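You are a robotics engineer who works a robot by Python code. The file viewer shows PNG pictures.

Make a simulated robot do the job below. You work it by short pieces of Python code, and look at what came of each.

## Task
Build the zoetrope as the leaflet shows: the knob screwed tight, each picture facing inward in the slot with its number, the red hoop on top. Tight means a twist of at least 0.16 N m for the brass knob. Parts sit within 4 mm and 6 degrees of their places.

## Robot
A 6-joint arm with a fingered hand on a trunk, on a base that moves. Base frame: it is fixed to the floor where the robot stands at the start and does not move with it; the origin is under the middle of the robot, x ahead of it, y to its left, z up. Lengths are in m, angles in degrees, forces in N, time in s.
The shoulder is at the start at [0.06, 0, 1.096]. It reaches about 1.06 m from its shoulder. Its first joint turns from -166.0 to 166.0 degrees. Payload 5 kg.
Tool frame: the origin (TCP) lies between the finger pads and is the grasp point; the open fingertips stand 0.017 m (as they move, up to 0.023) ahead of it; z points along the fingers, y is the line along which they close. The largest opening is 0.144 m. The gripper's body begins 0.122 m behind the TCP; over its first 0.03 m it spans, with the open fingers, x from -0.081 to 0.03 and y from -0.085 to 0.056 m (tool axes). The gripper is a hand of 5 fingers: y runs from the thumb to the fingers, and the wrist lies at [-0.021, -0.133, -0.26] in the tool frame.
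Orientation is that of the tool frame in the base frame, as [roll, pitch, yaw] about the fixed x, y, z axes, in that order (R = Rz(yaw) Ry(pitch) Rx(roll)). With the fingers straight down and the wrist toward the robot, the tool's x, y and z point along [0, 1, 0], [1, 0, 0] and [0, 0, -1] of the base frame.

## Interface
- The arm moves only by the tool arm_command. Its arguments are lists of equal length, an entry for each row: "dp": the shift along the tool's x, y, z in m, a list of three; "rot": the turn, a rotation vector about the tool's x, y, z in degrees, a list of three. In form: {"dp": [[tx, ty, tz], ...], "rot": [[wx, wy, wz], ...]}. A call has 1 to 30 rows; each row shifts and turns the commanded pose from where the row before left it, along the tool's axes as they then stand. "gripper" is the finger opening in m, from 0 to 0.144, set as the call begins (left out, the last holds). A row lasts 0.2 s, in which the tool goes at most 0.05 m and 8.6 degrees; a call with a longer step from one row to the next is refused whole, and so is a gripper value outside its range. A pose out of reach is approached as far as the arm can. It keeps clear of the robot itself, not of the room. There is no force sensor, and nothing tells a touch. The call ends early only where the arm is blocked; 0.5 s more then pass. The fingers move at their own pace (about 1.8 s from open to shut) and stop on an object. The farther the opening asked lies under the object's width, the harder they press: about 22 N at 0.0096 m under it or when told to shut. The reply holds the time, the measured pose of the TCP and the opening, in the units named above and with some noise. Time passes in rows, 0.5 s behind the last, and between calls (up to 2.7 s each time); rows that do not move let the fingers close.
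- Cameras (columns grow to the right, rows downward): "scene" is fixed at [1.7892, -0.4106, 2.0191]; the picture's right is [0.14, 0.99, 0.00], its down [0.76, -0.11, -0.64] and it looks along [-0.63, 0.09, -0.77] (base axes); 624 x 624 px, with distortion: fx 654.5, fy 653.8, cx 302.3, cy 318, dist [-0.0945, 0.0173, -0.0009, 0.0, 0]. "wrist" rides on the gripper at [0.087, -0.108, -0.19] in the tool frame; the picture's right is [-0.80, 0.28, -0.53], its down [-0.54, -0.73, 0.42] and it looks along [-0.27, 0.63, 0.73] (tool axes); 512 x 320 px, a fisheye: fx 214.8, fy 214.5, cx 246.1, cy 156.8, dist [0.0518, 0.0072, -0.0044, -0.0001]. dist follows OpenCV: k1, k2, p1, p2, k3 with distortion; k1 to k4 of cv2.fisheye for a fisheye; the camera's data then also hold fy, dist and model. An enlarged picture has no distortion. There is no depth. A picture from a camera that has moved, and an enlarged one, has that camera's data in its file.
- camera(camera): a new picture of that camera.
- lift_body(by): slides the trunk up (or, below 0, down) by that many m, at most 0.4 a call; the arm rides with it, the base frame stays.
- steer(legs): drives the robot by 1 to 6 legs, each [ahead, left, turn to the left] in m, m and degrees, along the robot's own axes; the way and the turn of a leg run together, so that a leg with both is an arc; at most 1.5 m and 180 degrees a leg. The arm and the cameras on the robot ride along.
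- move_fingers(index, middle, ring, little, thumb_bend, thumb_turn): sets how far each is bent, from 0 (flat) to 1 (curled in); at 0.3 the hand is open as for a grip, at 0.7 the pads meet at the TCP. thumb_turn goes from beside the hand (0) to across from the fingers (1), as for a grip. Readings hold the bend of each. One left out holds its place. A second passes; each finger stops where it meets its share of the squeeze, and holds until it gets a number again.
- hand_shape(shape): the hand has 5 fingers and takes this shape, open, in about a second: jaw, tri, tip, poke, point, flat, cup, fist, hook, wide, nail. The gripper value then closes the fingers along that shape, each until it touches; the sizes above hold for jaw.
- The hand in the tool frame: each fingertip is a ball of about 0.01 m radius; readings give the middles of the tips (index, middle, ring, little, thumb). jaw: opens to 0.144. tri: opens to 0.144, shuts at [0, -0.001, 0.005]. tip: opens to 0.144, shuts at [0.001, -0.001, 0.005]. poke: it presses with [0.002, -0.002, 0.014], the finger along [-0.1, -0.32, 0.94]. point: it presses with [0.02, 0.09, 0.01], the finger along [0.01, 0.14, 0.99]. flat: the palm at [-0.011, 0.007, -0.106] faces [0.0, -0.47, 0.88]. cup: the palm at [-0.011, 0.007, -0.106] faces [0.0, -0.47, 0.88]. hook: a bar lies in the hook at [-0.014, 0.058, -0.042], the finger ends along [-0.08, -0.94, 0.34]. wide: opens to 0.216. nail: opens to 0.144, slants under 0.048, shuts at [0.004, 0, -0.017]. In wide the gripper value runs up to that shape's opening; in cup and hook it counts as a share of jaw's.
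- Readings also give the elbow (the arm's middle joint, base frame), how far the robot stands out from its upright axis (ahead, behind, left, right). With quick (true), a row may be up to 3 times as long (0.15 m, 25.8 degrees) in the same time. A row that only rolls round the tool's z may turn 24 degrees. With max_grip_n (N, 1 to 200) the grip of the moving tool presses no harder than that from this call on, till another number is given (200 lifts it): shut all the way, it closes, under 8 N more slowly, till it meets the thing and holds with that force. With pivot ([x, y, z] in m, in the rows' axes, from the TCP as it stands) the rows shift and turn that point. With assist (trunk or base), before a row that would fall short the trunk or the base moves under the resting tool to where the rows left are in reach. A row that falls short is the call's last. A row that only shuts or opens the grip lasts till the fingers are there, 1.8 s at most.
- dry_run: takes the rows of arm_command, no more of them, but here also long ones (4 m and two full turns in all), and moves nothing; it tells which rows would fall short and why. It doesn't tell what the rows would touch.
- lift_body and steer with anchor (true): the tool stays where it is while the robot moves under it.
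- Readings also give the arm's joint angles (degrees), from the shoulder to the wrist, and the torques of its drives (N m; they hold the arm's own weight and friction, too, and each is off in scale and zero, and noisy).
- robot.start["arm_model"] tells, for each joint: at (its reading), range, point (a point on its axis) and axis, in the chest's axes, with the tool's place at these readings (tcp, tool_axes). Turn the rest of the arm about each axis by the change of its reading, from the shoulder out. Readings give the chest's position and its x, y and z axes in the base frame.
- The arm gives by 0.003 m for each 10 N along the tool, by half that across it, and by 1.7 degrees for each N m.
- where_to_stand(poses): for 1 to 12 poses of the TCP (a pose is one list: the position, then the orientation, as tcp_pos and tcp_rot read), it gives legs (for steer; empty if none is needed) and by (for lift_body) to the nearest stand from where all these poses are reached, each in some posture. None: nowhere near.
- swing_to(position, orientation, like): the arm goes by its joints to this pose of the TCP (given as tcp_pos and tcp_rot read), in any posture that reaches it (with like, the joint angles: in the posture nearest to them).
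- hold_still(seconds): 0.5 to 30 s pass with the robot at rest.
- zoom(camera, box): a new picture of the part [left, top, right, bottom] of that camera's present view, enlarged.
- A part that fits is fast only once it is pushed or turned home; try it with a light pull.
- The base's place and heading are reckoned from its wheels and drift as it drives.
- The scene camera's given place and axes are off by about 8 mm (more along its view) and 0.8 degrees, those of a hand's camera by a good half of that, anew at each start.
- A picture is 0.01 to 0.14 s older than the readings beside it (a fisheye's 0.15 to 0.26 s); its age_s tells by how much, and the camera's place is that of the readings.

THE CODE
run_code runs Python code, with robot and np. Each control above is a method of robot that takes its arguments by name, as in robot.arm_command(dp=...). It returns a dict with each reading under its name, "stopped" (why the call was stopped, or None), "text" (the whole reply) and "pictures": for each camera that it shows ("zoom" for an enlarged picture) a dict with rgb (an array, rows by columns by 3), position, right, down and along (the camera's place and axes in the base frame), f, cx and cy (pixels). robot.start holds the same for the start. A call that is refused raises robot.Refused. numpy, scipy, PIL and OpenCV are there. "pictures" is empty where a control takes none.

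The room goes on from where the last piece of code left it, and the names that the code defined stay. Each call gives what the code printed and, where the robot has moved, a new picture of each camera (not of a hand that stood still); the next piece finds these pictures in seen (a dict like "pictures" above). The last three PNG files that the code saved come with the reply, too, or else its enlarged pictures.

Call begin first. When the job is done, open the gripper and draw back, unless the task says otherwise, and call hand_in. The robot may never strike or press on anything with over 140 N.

Request:
begin()

```text
The code runs in /workdir/runs/start0.
time: 0.0
tcp_pos: [0.1643, -0.3244, 1.1073]
tcp_rot: [-180.0, 0.0, 90.0]
finger_gap: 0.1437
shape: jaw
bend: [0.3, 0.3, 0.3, 0.3, 0.3, 0.97]
fingertips: [[0.0088, 0.0815, 0.0045], [-0.016, 0.0815, 0.0061], [-0.0382, 0.0835, 0.0002], [-0.061, 0.0803, -0.0256], [-0.0002, -0.0829, 0.0031]]
joint angles: [94.8, -15.5, 0.0, 122.1, 8.8, 95.4, -132.6]
joint torques: [0.6, -9.25, -0.41, -11.08, 2.03, 1.45, 0.12]
elbow: [0.0657, 0.056, 1.4478]
trunk travel left (down, up): [-0.505, 0.085]
robot x, y, heading: [-0.0012, -0.0018, -0.0]
stands out: [0.319, 0.319, 0.319, 0.414]
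chest position: [-0.0009, -0.0006, 1.0961]
chest axes: [[1.0, 0.0, 0.0003], [0.0, 1.0, 0.0003], [-0.0003, -0.0003, 1.0]]
at 0 s; pictures: scene, wrist
```

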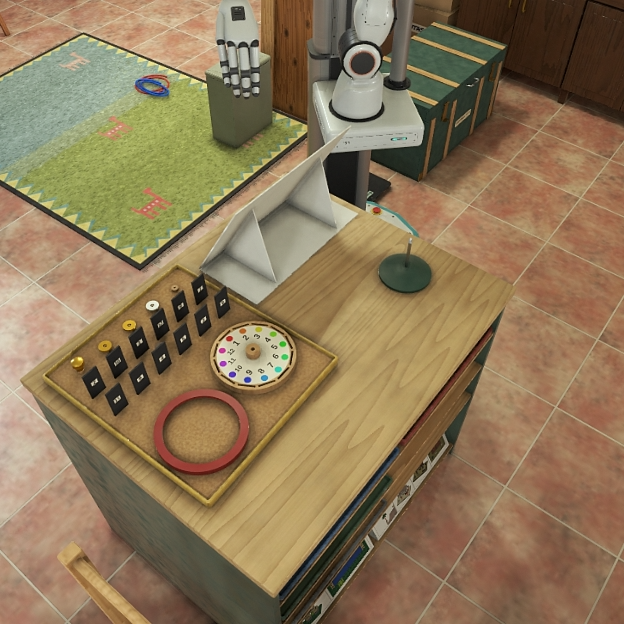

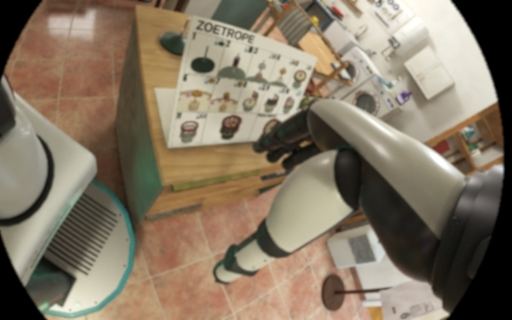

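```python
import pprint
from PIL import Image
print({k:v for k,v in robot.start.items() if k not in('pictures','text')})
for k,p in robot.start['pictures'].items():
    print(k,{a:b for a,b in p.items() if a!='rgb'})
r=robot.zoom(camera='wrist',box=[160,0,330,160])
print(r['text'])
r=robot.zoom(camera='scene',box=[40,250,250,460])
r=robot.zoom(camera='scene',box=[180,200,450,470])
```

```text
{'stopped': None, 'time': 0.0, 'tcp_pos': [0.1643, -0.3244, 1.1073], 'tcp_rot': [-180.0, 0.0, 90.0], 'finger_gap': 0.1437, 'shape': 'jaw', 'bend': [0.3, 0.3, 0.3, 0.3, 0.3, 0.97], 'fingertips': [[0.0088, 0.0815, 0.0045], [-0.016, 0.0815, 0.0061], [-0.0382, 0.0835, 0.0002], [-0.061, 0.0803, -0.0256], [-0.0002, -0.0829, 0.0031]], 'joint angles': [94.8, -15.5, 0.0, 122.1, 8.8, 95.4, -132.6], 'joint torques': [0.6, -9.25, -0.41, -11.08, 2.03, 1.45, 0.12], 'elbow': [0.0657, 0.056, 1.4478], 'trunk travel left (down, up)': [-0.505, 0.085], 'robot x, y, heading': [-0.0012, -0.0018, -0.0], 'stands out': [0.319, 0.319, 0.319, 0.414], 'chest position': [-0.0009, -0.0006, 1.0961], 'chest axes': [[1.0, 0.0, 0.0003], [0.0, 1.0, 0.0003], [-0.0003, -0.0003, 1.0]], 'arm_model': {'at': [94.75, -15.49, 0.0, 122.06, 8.78, 95.37, -132.6], 'range': [[-164.0, 164.0], [-84.0, 118.0], [0.0, 0.0], [2.0, 147.0], [-164.0, 164.0], [-164.0, 164.0], [-172.0, 172.0]], 'point': [[0.0603, 0.0002, -0.1714], [0.0603, 0.0003, 0.0002], [0.0627, 0.0285, 0.1025], [0.0651, 0.0569, 0.3515], [0.0538, -0.0796, 0.3517], [0.0316, -0.3461, 0.2722], [0.0737, -0.3461, 0.2162]], 'axis': [[-0.0003, -0.0003, -1.0], [0.9966, -0.0828, -0.0003], [0.0, 0.0, 0.0], [0.9966, -0.0828, -0.0003], [-0.0795, -0.9552, -0.2849], [0.81, -0.5862, -0.016], [0.6015, -0.0002, -0.7989]], 'slides': [False, False, False, False, False, False, False], 'tcp':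 [0.1649, -0.3249, 0.0119], 'tool_axes': [[0.0, 1.0, -0.0003], [1.0, 0.0, -0.0004], [-0.0004, -0.0003, -1.0]]}}
scene {'position': array([ 1.7892, -0.4106,  2.0191]), 'right': array([0.1372, 0.9905, 0.    ]), 'down': array([ 0.7623, -0.1056, -0.6385]), 'along': array([-0.6325,  0.0876, -0.7696]), 'f': 654.5, 'cx': 302.3, 'cy': 318.0, 'fy': 653.8, 'dist': array([-0.0945,  0.0173, -0.0009,  0.    ,  0.    ]), 'model': 'radial', 'age_s': 0.023}
wrist {'position': array([ 0.0569, -0.2378,  1.2969]), 'right': array([ 0.2841, -0.796 ,  0.5345]), 'down': array([-0.7259, -0.5427, -0.4226]), 'along': array([ 0.6265, -0.2679, -0.732 ]), 'f': 214.8, 'cx': 246.1, 'cy': 156.8, 'fy': 214.5, 'dist': array([ 0.0518,  0.0072, -0.0044, -0.0001]), 'model': 'fisheye', 'age_s': 0.212}
2.42 times; it has an f, cx and cy of its own
at 0 s; pictures: 002_zoom.png, 003_zoom.png, 004_zoom.png
```

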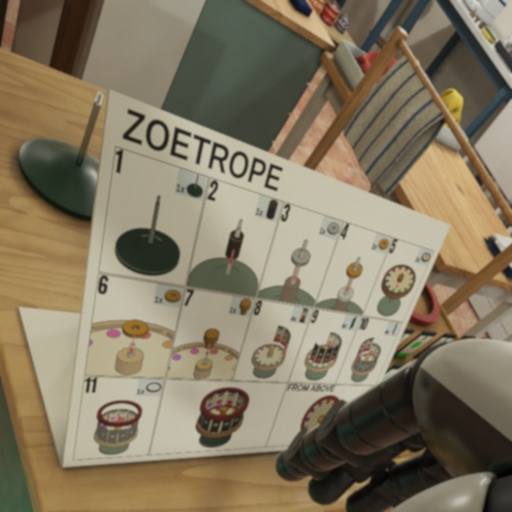

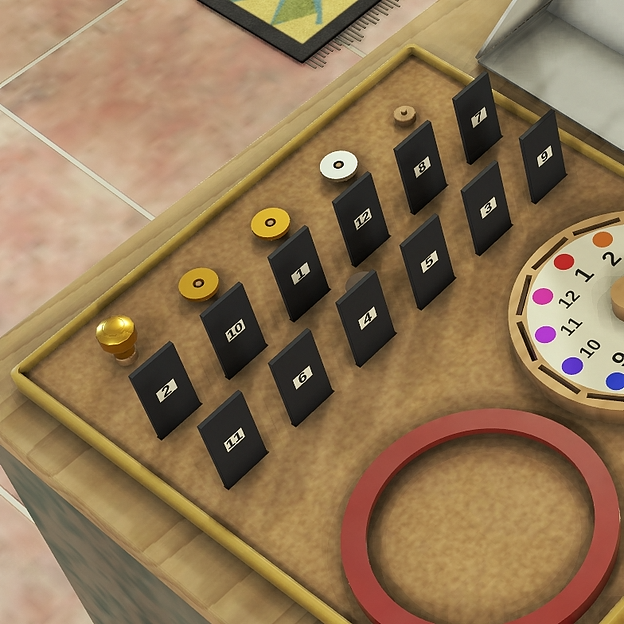

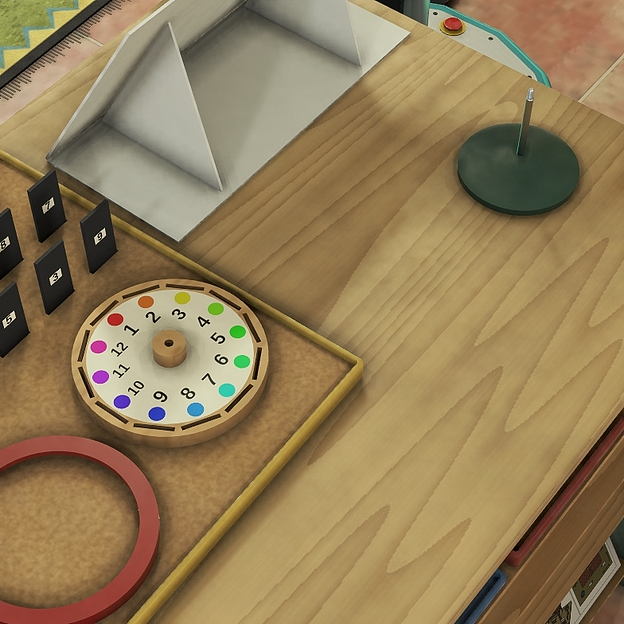

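```python
def zs(cam,box,name=None,scale=1):
    r=robot.zoom(camera=cam,box=box)
    p=r['pictures']['zoom']
    if name:
        im=Image.fromarray(p['rgb'])
        if scale!=1: im=im.resize((int(im.width*scale),int(im.height*scale)),Image.LANCZOS)
        im.save(name)
    return p
a=zs('wrist',[180,30,250,100],'a.png',1.6)
b=zs('wrist',[245,45,315,115],'b.png',1.6)
c=zs('wrist',[170,80,250,150],'c.png',1.6)
```

```text
at 0 s; pictures: a.png, b.png, c.png
```

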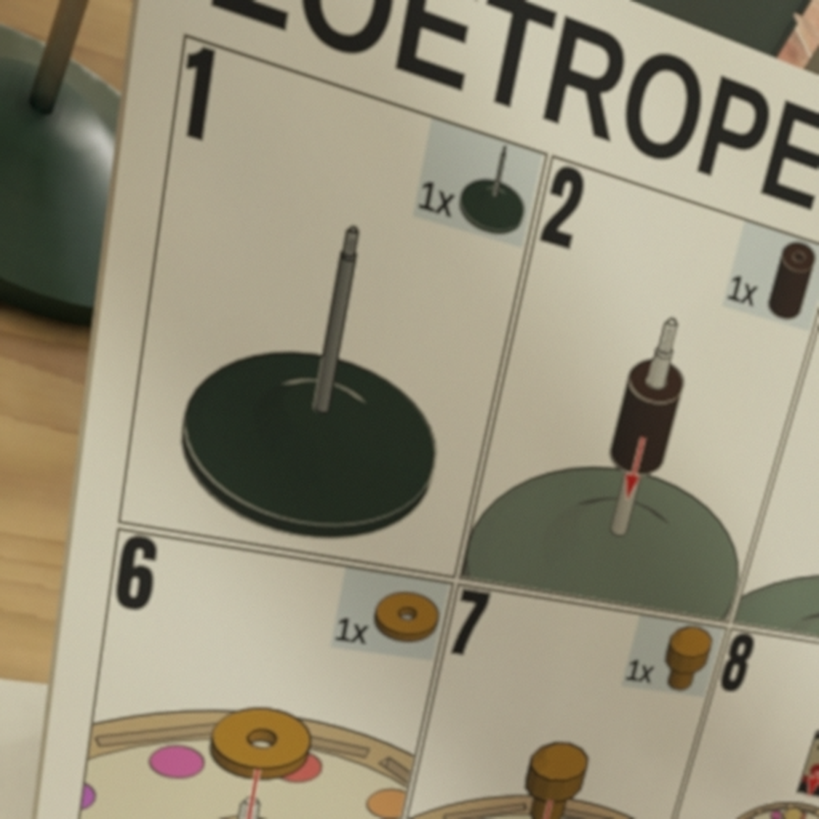

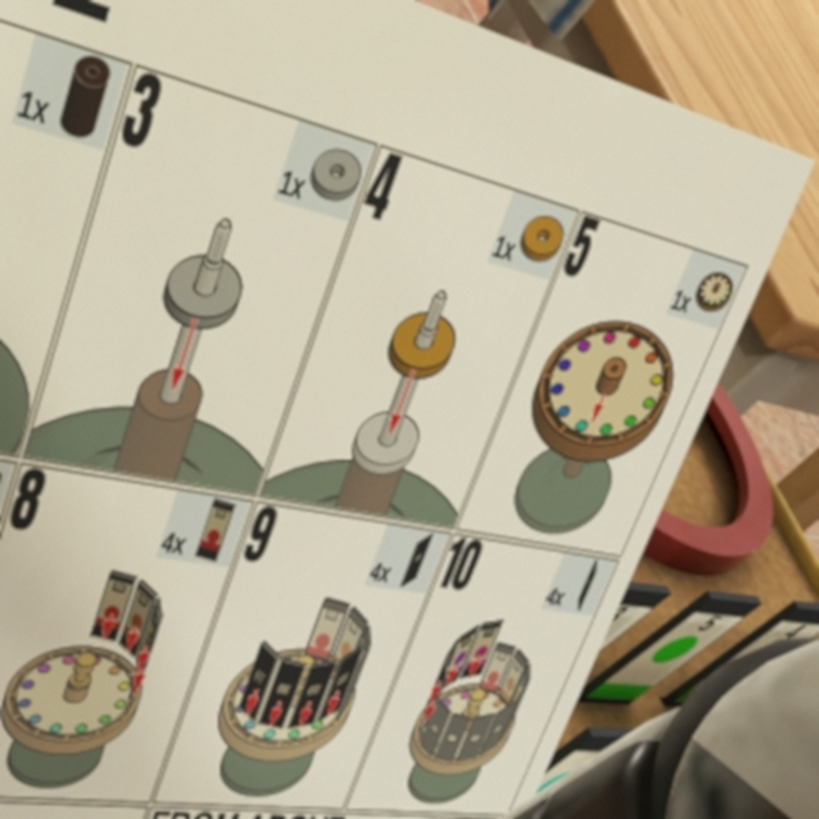

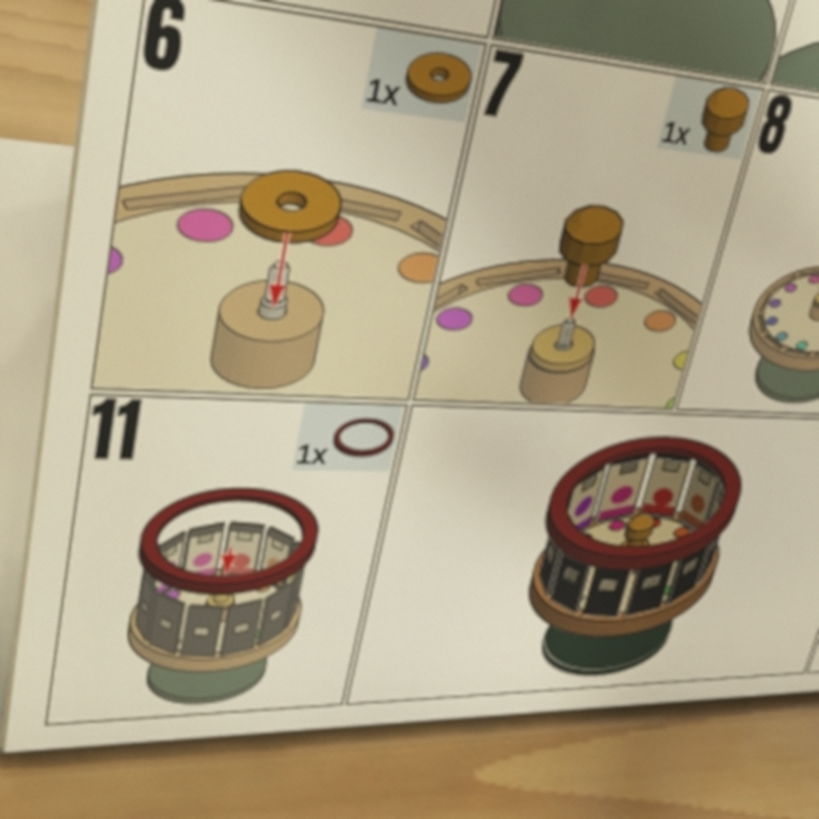

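```python
a=zs('scene',[120,250,224,354],'a.png',1.5)
b=zs('scene',[50,305,154,409],'b.png',1.5)
c=zs('scene',[355,210,459,314],'c.png',1.5)
```

```text
at 0 s; pictures: a.png, b.png, c.png
```

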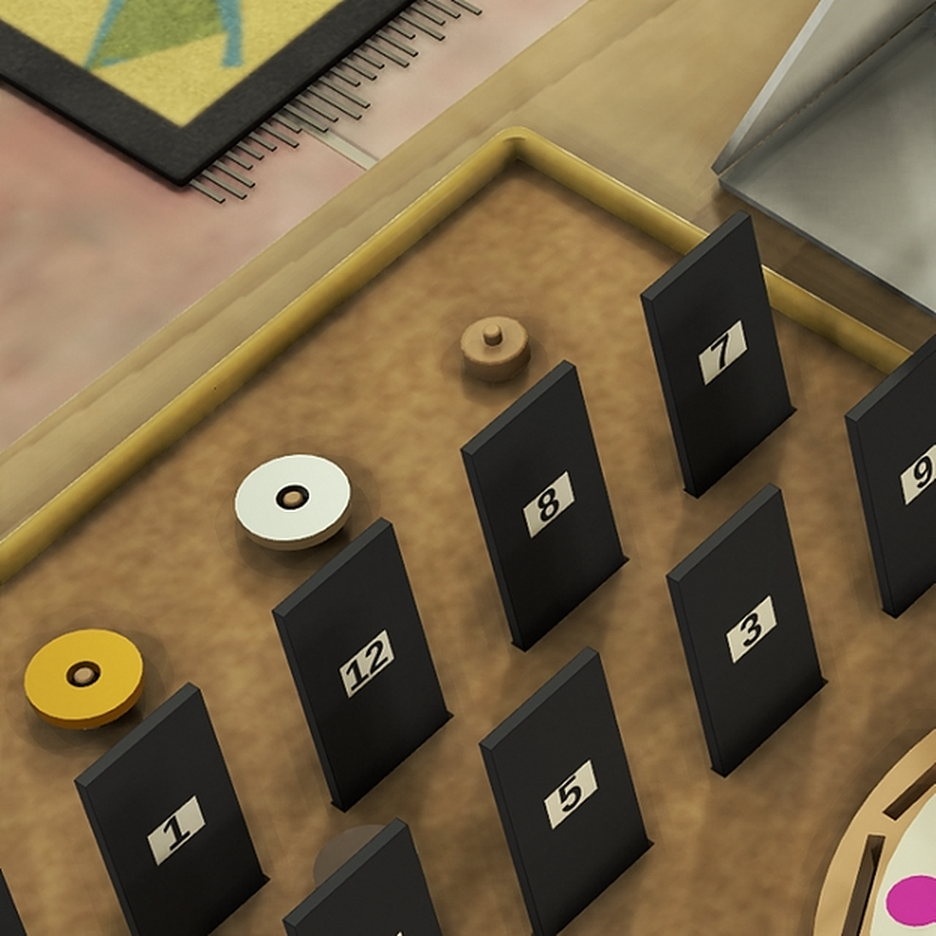

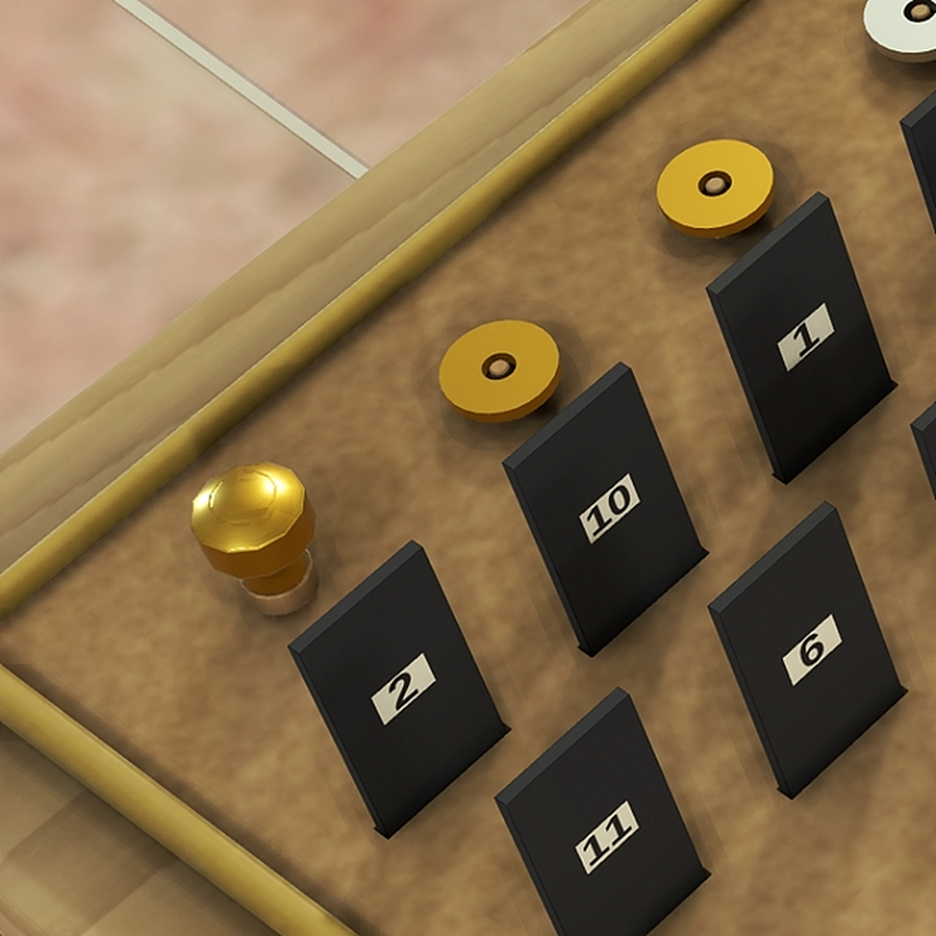

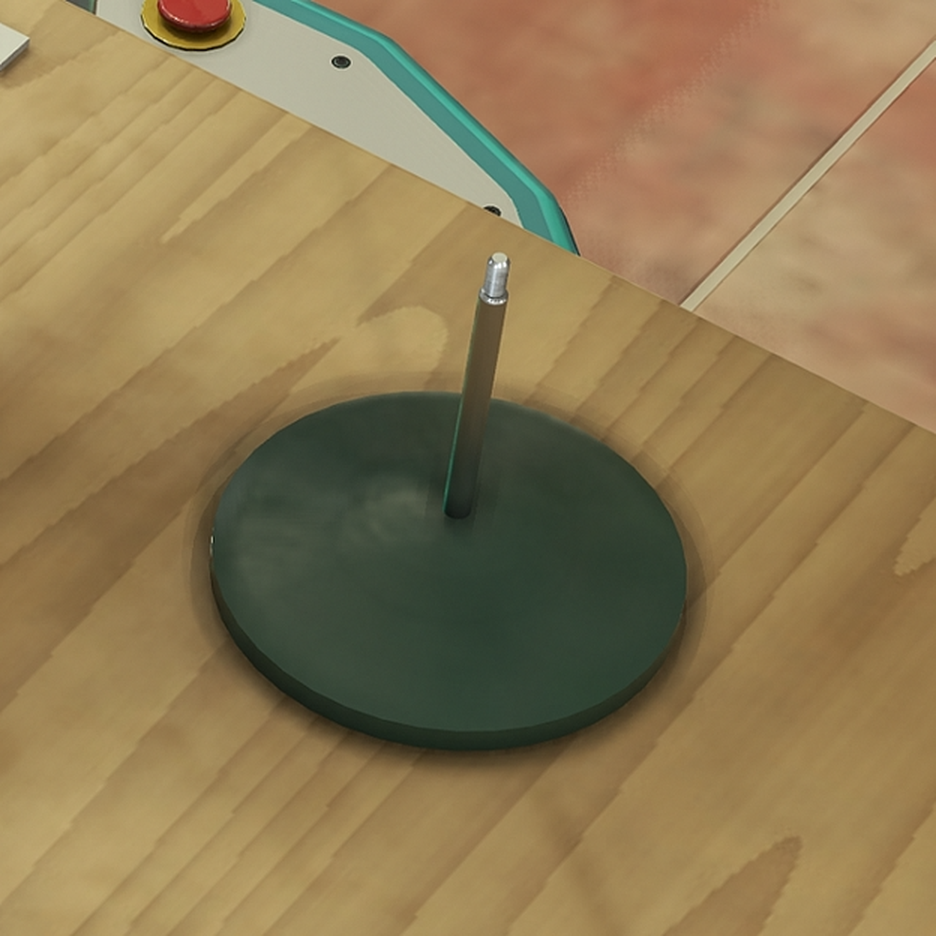

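```python
a=zs('scene',[135,315,195,375],'a.png',1.5)
b=zs('scene',[195,305,315,425],'b.png',1.5)
c=zs('scene',[140,375,260,495],'c.png',1.5)
```

```text
at 0 s; pictures: a.png, b.png, c.png
```

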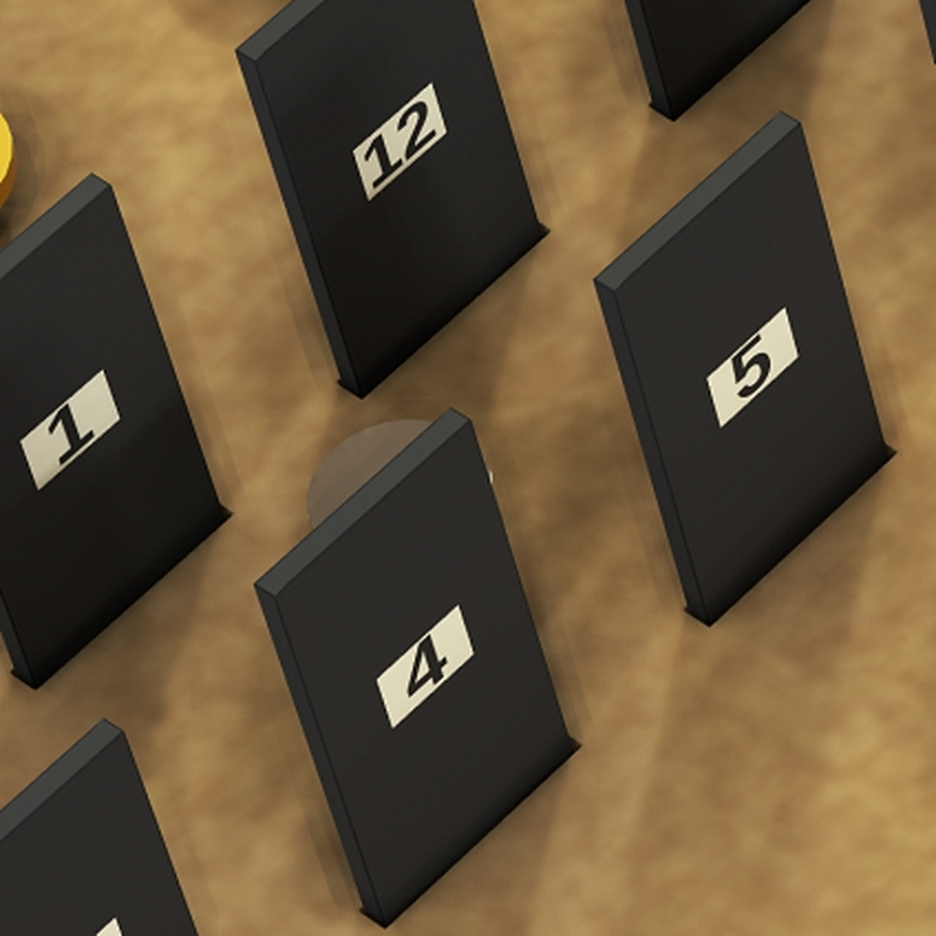

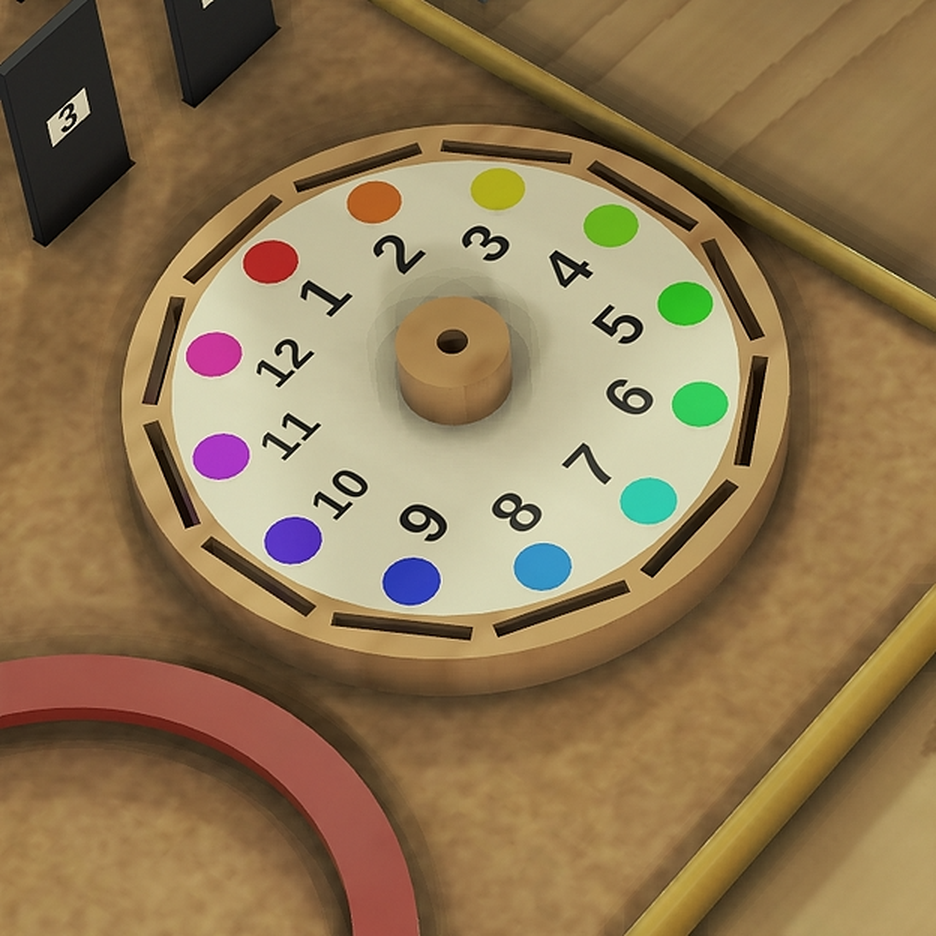

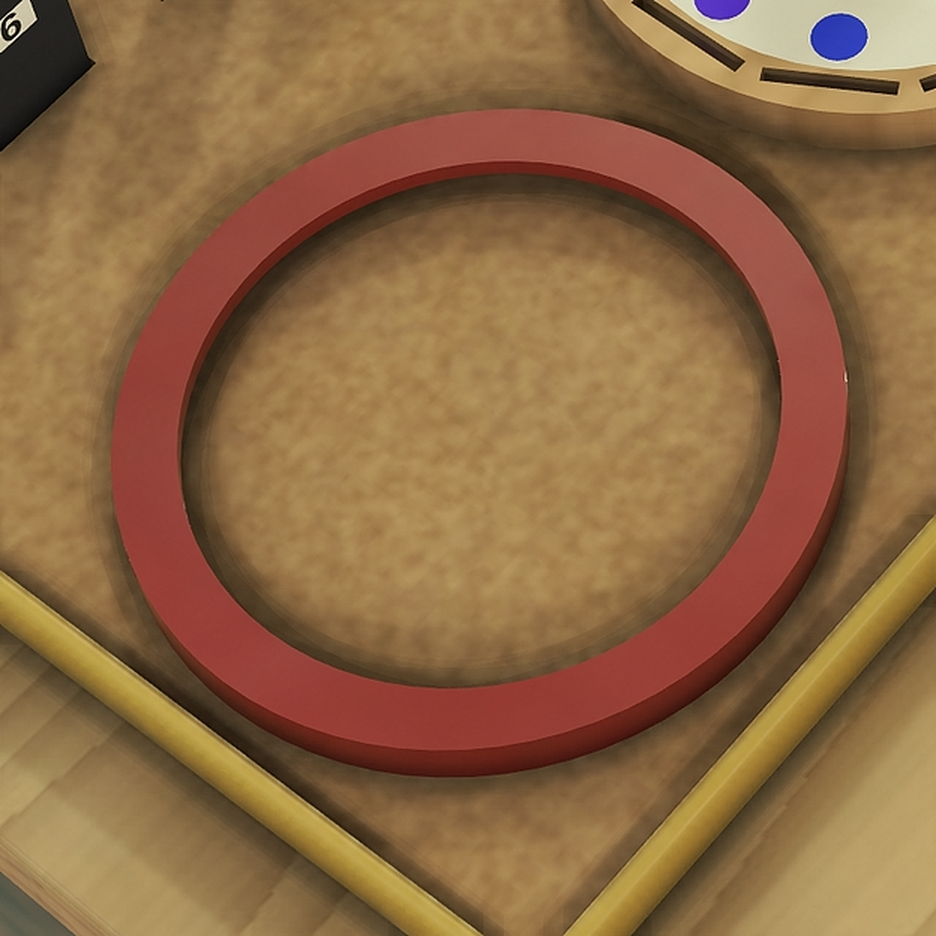

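```python
import cv2, pickle
from scipy.spatial.transform import Rotation as Rot
from PIL import Image, ImageDraw
np.set_printoptions(precision=4,suppress=True,linewidth=160)
def camR(p): return np.array([p['right'],p['down'],p['along']],float).T
def ray(p,u,v):
    fy=p.get('fy',p['f'])
    K=np.array([[p['f'],0,p['cx']],[0,fy,p['cy']],[0,0,1.]])
    m=p.get('model')
    pt=np.array([[[u,v]]],float)
    if m=='fisheye': x,y=cv2.fisheye.undistortPoints(pt,K,np.array(p['dist'],float))[0,0]
    elif m=='radial': x,y=cv2.undistortPoints(pt,K,np.array(p['dist'],float))[0,0]
    else: x,y=(u-p['cx'])/p['f'],(v-p['cy'])/fy
    d=camR(p)@np.array([x,y,1.]); return np.array(p['position'],float),d/np.linalg.norm(d)
def proj(p,P):
    P=np.atleast_2d(np.array(P,float))
    Q=(P-np.array(p['position']))@camR(p)
    fy=p.get('fy',p['f'])
    K=np.array([[p['f'],0,p['cx']],[0,fy,p['cy']],[0,0,1.]])
    m=p.get('model')
    if m=='fisheye':
        rr=np.hypot(Q[:,0],Q[:,1]); th=np.arctan2(rr,Q[:,2]); k=p['dist']
        td=th*(1+k[0]*th**2+k[1]*th**4+k[2]*th**6+k[3]*th**8)
        uv=np.c_[p['f']*td*Q[:,0]/rr+p['cx'],fy*td*Q[:,1]/rr+p['cy']]
    elif m=='radial': uv=cv2.projectPoints(Q,np.zeros(3),np.zeros(3),K,np.array(p['dist'],float))[0][:,0]
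    else: uv=np.c_[p['f']*Q[:,0]/Q[:,2]+p['cx'],fy*Q[:,1]/Q[:,2]+p['cy']]
    return uv if len(uv)>1 else uv[0]
def onz(p,u,v,z):
    o,d=ray(p,u,v); return o+d*(z-o[2])/d[2]
def tri(rays):
    A=np.zeros((3,3));b=np.zeros(3)
    for o,d in rays:
        M=np.eye(3)-np.outer(d,d);A+=M;b+=M@o
    P=np.linalg.solve(A,b)
    return P,[round(float(np.linalg.norm((np.eye(3)-np.outer(d,d))@(P-o))),4) for o,d in rays]
S0=robot.start['pictures']['scene'];W0=robot.start['pictures']['wrist']
w=zs('wrist',[160,0,330,160]); s=zs('scene',[355,210,459,314])
print({k:v for k,v in w.items() if k!='rgb'},w['rgb'].shape)
print({k:v for k,v in s.items() if k!='rgb'},s['rgb'].shape)
print(tri([ray(w,99.5,94),ray(s,498/1.5,258/1.5)]))
print(tri([ray(w,79,163),ray(s,458/1.5,512/1.5)]))
```

```text
{'position': array([ 0.0569, -0.2378,  1.2969]), 'right': array([ 0.2841, -0.796 ,  0.5345]), 'down': array([-0.7259, -0.5427, -0.4226]), 'along': array([ 0.6265, -0.2679, -0.732 ]), 'f': 519.3, 'cx': 259.5, 'cy': 488.5, 'age_s': 0.212} (512, 512, 3)
{'position': array([ 1.7892, -0.4106,  2.0191]), 'right': array([0.1372, 0.9905, 0.    ]), 'down': array([ 0.7623, -0.1056, -0.6385]), 'along': array([-0.6325,  0.0876, -0.7696]), 'f': 3884.2, 'cx': -313.1, 'cy': 647.0, 'age_s': 0.023} (624, 624, 3)
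(array([ 0.7074, -0.004 ,  0.9541]), [0.0015, 0.0015])
(array([ 0.7115, -0.0042,  0.8625]), [0.0013, 0.0013])
at 0 s; pictures: 014_zoom.png, 015_zoom.png
```

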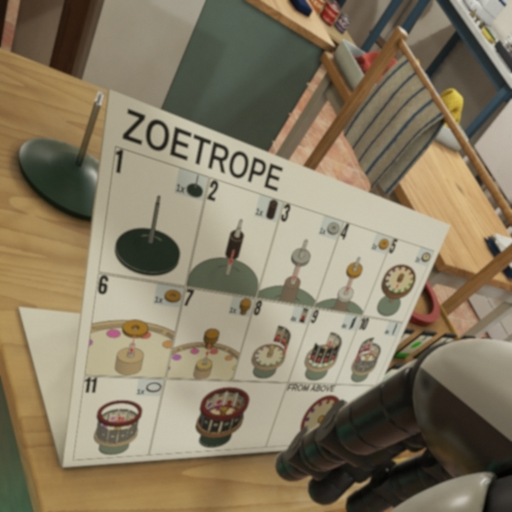

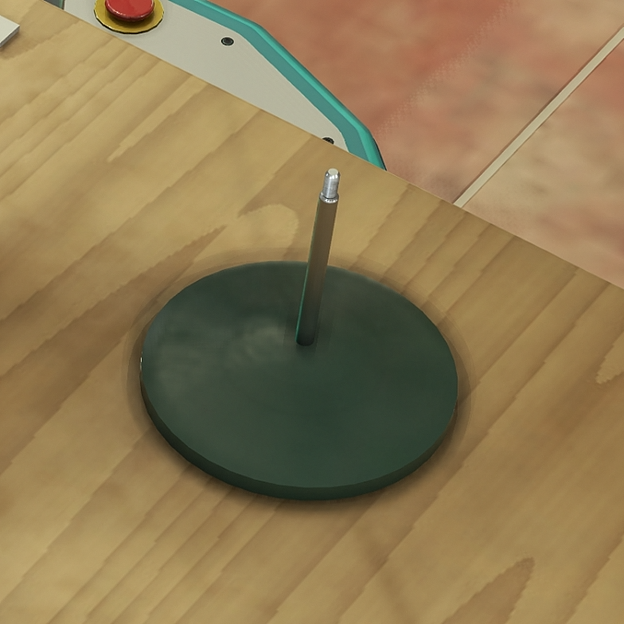

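```python
def topview(p,z,x0,x1,y0,y1,res,grid=0.1):
    xs=np.arange(x1,x0,-res); ys=np.arange(y1,y0,-res)
    X,Y=np.meshgrid(xs,ys,indexing='ij')
    P=np.c_[X.ravel(),Y.ravel(),np.full(X.size,z)]
    uv=proj(p,P).astype(np.float32).reshape(X.shape+(2,))
    img=cv2.remap(p['rgb'],uv[...,0],uv[...,1],cv2.INTER_CUBIC)
    im=Image.fromarray(img); d=ImageDraw.Draw(im)
    if grid:
        for x in np.arange(np.ceil(x0/grid)*grid,x1,grid):
            r=(x1-x)/res; d.line([0,r,im.width,r],fill=(0,255,255)); d.text((2,r-10),'x%.2f'%x,fill=(255,255,0))
        for y in np.arange(np.ceil(y0/grid)*grid,y1,grid):
            c=(y1-y)/res; d.line([c,0,c,im.height],fill=(0,255,255)); d.text((c+2,2),'y%.2f'%y,fill=(255,255,0))
    return im
topview(S0,0.84,0.3,1.6,-1.1,0.4,0.0015).save('a.png')
topview(S0,0.0,-2.0,2.0,-2.2,1.5,0.004,0.5).save('b.png')
for n,uv in dict(c1=(22,383),c2=(275,597),c3=(514,286),drum=(253,355),hoop=(201,430),knob=(78,368),peg=(175,291),sp=(162,345),leaf1=(257,304),leaf2=(358,215),leaf3=(200,270)).items(): print(n,onz(S0,*uv,0.84))
```

```text
c1 [ 0.9201 -0.9127  0.84  ]
c2 [ 1.4437 -0.411   0.84  ]
c3 [0.7903 0.2546 0.84  ]
drum [ 0.9117 -0.4004  0.84  ]
hoop [ 1.0888 -0.5242  0.84  ]
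knob [ 0.8953 -0.7908  0.84  ]
peg [ 0.6931 -0.5715  0.84  ]
sp [ 0.8556 -0.6033  0.84  ]
leaf1 [ 0.7623 -0.3774  0.84  ]
leaf2 [ 0.4824 -0.0777  0.84  ]
leaf3 [ 0.6305 -0.5083  0.84  ]
at 0 s; pictures: a.png, b.png
```

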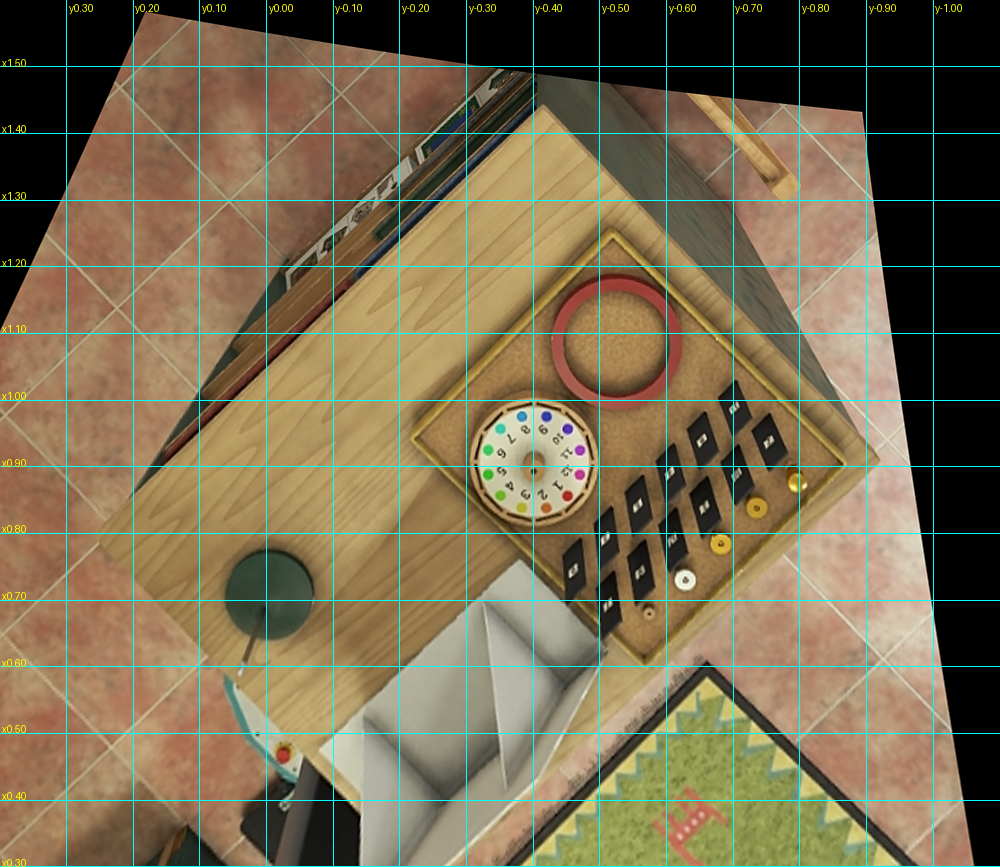

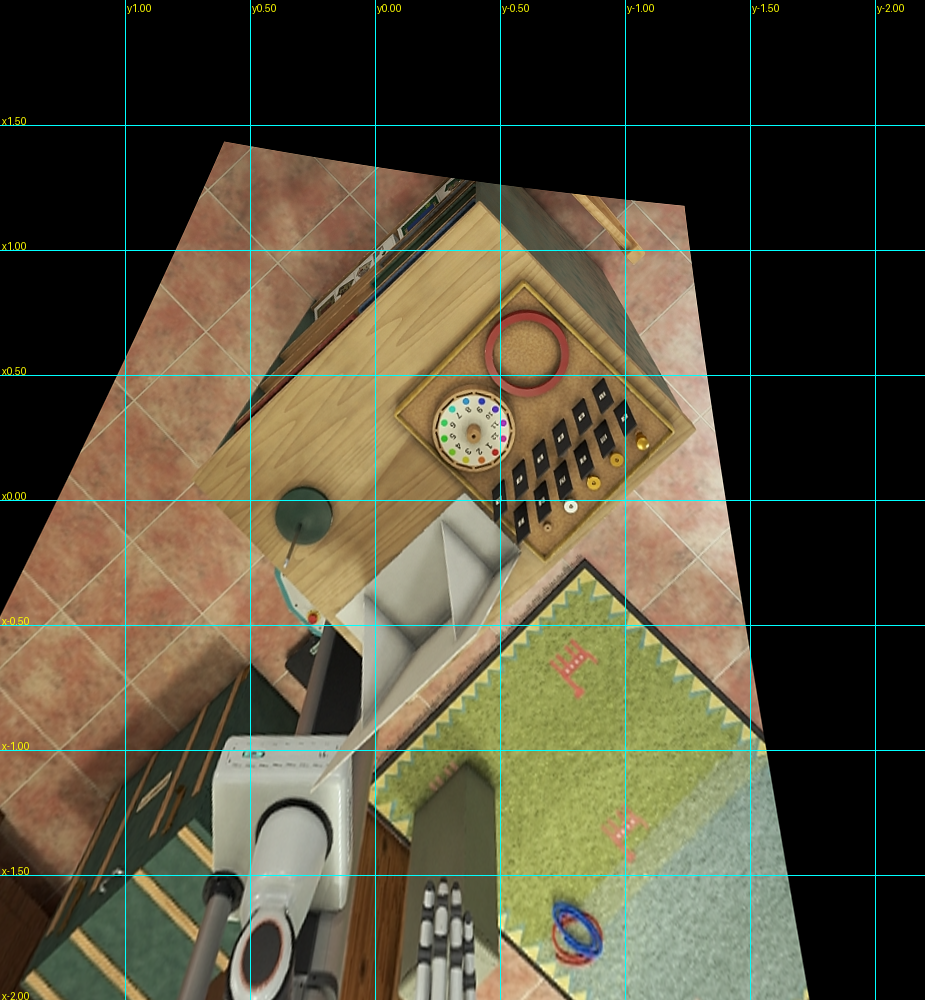

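```python
def RM(rpy): return Rot.from_euler('xyz',rpy,degrees=True).as_matrix()
def RPY(R): return Rot.from_matrix(R).as_euler('xyz',degrees=True)
def Rz(a): return Rot.from_euler('z',a,degrees=True).as_matrix()
def Rx(a): return Rot.from_euler('x',a,degrees=True).as_matrix()
def Ry(a): return Rot.from_euler('y',a,degrees=True).as_matrix()
def Rdown(h):
    # tool z down, tool y (thumb->fingers) heading h degrees
    return RM([180,0,90+h])
last=dict(robot.start)
def upd(r):
    global last
    if 'tcp_pos' in r: last=r
    if r.get('stopped'): print('STOPPED:',r['stopped'])
    return r
def pose(): return np.array(last['tcp_pos']),RM(last['tcp_rot'])
def show(r=None):
    r=r or last
    for k in ('time','tcp_pos','tcp_rot','finger_gap','bend','fingertips','joint angles','joint torques','robot x, y, heading','chest position'): print(k,r.get(k))
for sh in ['tri','tip','nail']:
    r=upd(robot.hand_shape(shape=sh)); print(sh,r['finger_gap'],r['bend'],r['fingertips'])
    for g in [0.06,0.04,0.02,0.0]:
        r=upd(robot.arm_command(dp=[[0,0,0]],rot=[[0,0,0]],gripper=g)); print(' ',g,r['finger_gap'],r['bend'],r['fingertips'])
print(r['text']); print(r.keys())
```

```text
tri 0.1422 [0.31, 0.3, 0.92, 0.92, 0.31, 0.97] [[0.012, 0.0818, 0.0052], [-0.0133, 0.0814, 0.0063], [-0.036, -0.0104, -0.072], [-0.0522, -0.0134, -0.0791], [-0.0002, -0.0829, 0.0031]]
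  0.06 0.0594 [0.53, 0.53, 0.95, 0.96, 0.54, 1.0] [[0.0118, 0.0403, 0.0062], [-0.0126, 0.0394, 0.0051], [-0.0362, -0.0094, -0.0783], [-0.0518, -0.0113, -0.0885], [0.0007, -0.0398, 0.0043]]
  0.04 0.0396 [0.6, 0.6, 0.96, 0.97, 0.59, 1.0] [[0.0116, 0.0277, 0.0045], [-0.0114, 0.0287, 0.0047], [-0.0355, -0.0096, -0.0815], [-0.0505, -0.0111, -0.0905], [-0.0008, -0.0278, 0.003]]
  0.02 0.018 [0.64, 0.65, 0.95, 0.96, 0.65, 1.0] [[0.0128, 0.0195, 0.0057], [-0.0127, 0.0189, 0.0048], [-0.0349, -0.0098, -0.0795], [-0.0518, -0.0105, -0.0885], [0.0003, -0.0202, 0.004]]
  0.0 0.0 [0.7, 0.71, 0.96, 0.97, 0.71, 1.0] [[0.0129, 0.0064, 0.0051], [-0.0131, 0.006, 0.0044], [-0.0357, -0.0101, -0.081], [-0.0507, -0.0124, -0.0899], [-0.0003, -0.0076, 0.0037]]
tip 0.1336 [0.34, 0.91, 0.96, 0.97, 0.31, 0.98] [[0.0025, 0.0704, 0.0061], [-0.013, -0.0075, -0.0638], [-0.0349, -0.0106, -0.0796], [-0.0515, -0.011, -0.0884], [0.0, -0.0779, 0.0037]]
  0.06 0.0586 [0.53, 0.93, 0.95, 0.96, 0.54, 1.0] [[-0.0001, 0.0386, 0.0069], [-0.0123, -0.0052, -0.0668], [-0.0353, -0.0097, -0.0793], [-0.0518, -0.0107, -0.0881], [-0.0002, -0.0412, 0.0041]]
  0.04 0.0395 [0.58, 0.93, 0.95, 0.96, 0.59, 1.0] [[0.0011, 0.0299, 0.0059], [-0.0135, -0.0053, -0.0673], [-0.0359, -0.0094, -0.0778], [-0.0512, -0.0104, -0.0875], [0.0002, -0.0309, 0.0044]]
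  0.02 0.019 [0.63, 0.93, 0.95, 0.96, 0.64, 1.0] [[0.0017, 0.0198, 0.0059], [-0.0121, -0.0046, -0.0665], [-0.0348, -0.0099, -0.0796], [-0.0515, -0.0116, -0.0875], [0.0003, -0.0211, 0.0038]]
  0.0 0.0001 [0.68, 0.93, 0.95, 0.96, 0.7, 1.0] [[0.001, 0.0066, 0.0057], [-0.0128, -0.0047, -0.0686], [-0.0348, -0.0099, -0.0796], [-0.0512, -0.0125, -0.0877], [0.0005, -0.0111, 0.0044]]
nail 0.1384 [0.31, 0.93, 0.96, 0.97, 0.27, 0.97] [[-0.0002, 0.0803, 0.0038], [-0.0123, -0.0061, -0.0668], [-0.035, -0.0095, -0.0806], [-0.0518, -0.0116, -0.0886], [0.0005, -0.0778, 0.004]]
  0.06 0.0613 [0.57, 0.93, 0.95, 0.96, 0.48, 1.0] [[-0.0007, 0.0399, -0.0048], [-0.0117, -0.0051, -0.0676], [-0.0361, -0.0102, -0.0795], [-0.051, -0.0119, -0.0878], [-0.0003, -0.0409, -0.0047]]
  0.04 0.0395 [0.7, 0.93, 0.95, 0.96, 0.48, 1.0] [[0.0018, 0.0302, -0.016], [-0.0117, -0.0051, -0.0676], [-0.0349, -0.0102, -0.0779], [-0.051, -0.0119, -0.0878], [0.0031, -0.0309, -0.0184]]
  0.02 0.0205 [0.73, 0.93, 0.96, 0.97, 0.5, 1.0] [[0.0043, 0.0189, -0.0171], [-0.0119, -0.0056, -0.0669], [-0.0353, -0.0106, -0.0799], [-0.0519, -0.0125, -0.0892], [0.0032, -0.0204, -0.0176]]
  0.0 0.0001 [0.75, 0.93, 0.95, 0.96, 0.57, 1.0] [[0.0055, 0.0078, -0.0156], [-0.0125, -0.0055, -0.067], [-0.0359, -0.0103, -0.0792], [-0.052, -0.0128, -0.0883], [0.0027, -0.0101, -0.0163]]
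time: 20.7
tcp_pos: [0.1642, -0.3245, 1.1073]
tcp_rot: [-180.0, 0.0, 90.0]
finger_gap: 0.0001
shape: nail
bend: [0.75, 0.93, 0.95, 0.96, 0.57, 1.0]
fingertips: [[0.0055, 0.0078, -0.0156], [-0.0125, -0.0055, -0.067], [-0.0359, -0.0103, -0.0792], [-0.052, -0.0128, -0.0883], [0.0027, -0.0101, -0.0163]]
joint angles: [94.7, -15.5, 0.0, 122.1, 8.8, 95.4, -132.6]
joint torques: [-0.23, -9.77, -0.08, -10.93, 2.0, 1.31, 0.03]
elbow: [0.0657, 0.056, 1.4478]
joints allow a turn about the tool's z of: [70.0, -40.0]
trunk travel left (down, up): [-0.505, 0.085]
robot x, y, heading: [-0.0012, -0.0018, -0.0]
stands out: [0.319, 0.319, 0.319, 0.414]
chest position: [-0.001, -0.0006, 1.0961]
chest axes: [[1.0, 0.0, 0.0003], [0.0, 1.0, 0.0003], [-0.0003, -0.0003, 1.0]]
dict_keys(['stopped', 'text', 'time', 'tcp_pos', 'tcp_rot', 'finger_gap', 'shape', 'bend', 'fingertips', 'joint angles', 'joint torques', 'elbow', "joints allow a turn about the tool's z of", 'trunk travel left (down, up)', 'robot x, y, heading', 'stands out', 'chest position', 'chest axes', 'pictures'])
at 21 s; pictures: scene, wrist
```

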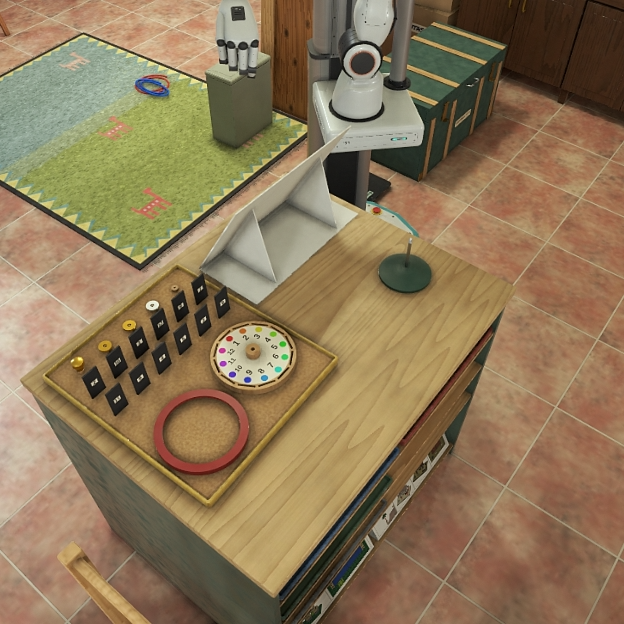

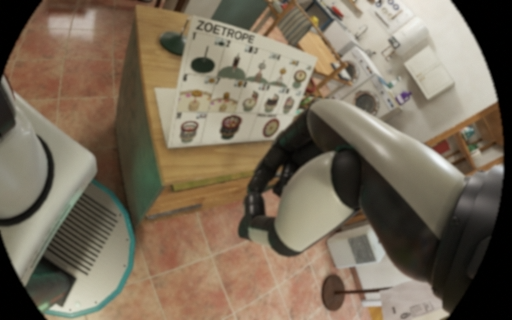

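```python
a=zs('wrist',[248,100,298,150],'a.png',1.6)
b=zs('wrist',[205,100,255,150],'b.png',1.6)
s=zs('scene',[180,100,390,310],'c.png',1.5)
print('TL',tri([ray(w,109,90),ray(S0,350,127)]))
print('TR',tri([ray(w,449,224),ray(S0,229,219)]))
AM=robot.start['arm_model']
idx=[0,1,3,4,5,6]
Q0=np.array(AM['at'])[idx]; PT=np.array(AM['point'])[idx]; AX=np.array(AM['axis'])[idx]; RNG=np.array(AM['range'])[idx]
AX=AX/np.linalg.norm(AX,axis=1)[:,None]
T0=np.array(AM['tcp']); TA=np.array(AM['tool_axes']).T
def fk(q,full=False):
    R=np.eye(3);t=np.zeros(3);pts=[];axs=[]
    for i in range(6):
        pts.append(R@PT[i]+t);axs.append(R@AX[i])
        Ri=Rot.from_rotvec(AX[i]*np.radians(q[i]-Q0[i])).as_matrix()
        t=t+R@(PT[i]-Ri@PT[i]);R=R@Ri
    if full: return R@T0+t,R@TA,np.array(pts),np.array(axs)
    return R@T0+t,R@TA
def ik(p,R,q0,iters=60):
    q=np.array(q0,float)
    for _ in range(iters):
        pp,RR,pts,axs=fk(q,True)
        e=np.r_[p-pp,0.3*Rot.from_matrix(R@RR.T).as_rotvec()]
        if np.linalg.norm(e)<1e-5:break
        J=np.r_[np.cross(axs,pp-pts).T,0.3*axs.T]
        dq=np.degrees(J.T@np.linalg.solve(J@J.T+1e-4*np.eye(6),e))
        m=np.abs(dq).max()
        if m>15:dq*=15/m
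        q=np.clip(q+dq,RNG[:,0],RNG[:,1])
    return q,np.linalg.norm(e)
p_,R_,pts,axs=fk(np.zeros(6),True);print(p_,R_,pts,axs)
```

```text
TL (array([ 0.446 , -0.1054,  1.0974]), [0.0017, 0.0017])
TR (array([ 0.7435, -0.4175,  1.0967]), [0.0037, 0.0037])
[0.1106 0.0217 1.0522] [[ 0.     -0.7985  0.602 ]
 [ 1.      0.0002  0.0001]
 [-0.0002  0.602   0.7985]] [[ 0.0603  0.0002 -0.1714]
 [ 0.0603  0.0002  0.0002]
 [ 0.0996  0.0003  0.3539]
 [ 0.0604  0.0004  0.4851]
 [ 0.0605  0.0004  0.7641]
 [ 0.0605  0.0004  0.8342]] [[-0.0003 -0.0003 -1.    ]
 [-0.      1.     -0.0003]
 [-0.      1.     -0.0003]
 [ 0.0003  0.0003  1.    ]
 [ 0.0001  0.8661  0.4999]
 [ 0.0003  0.0002  1.    ]]
at 21 s; pictures: a.png, b.png, c.png
```

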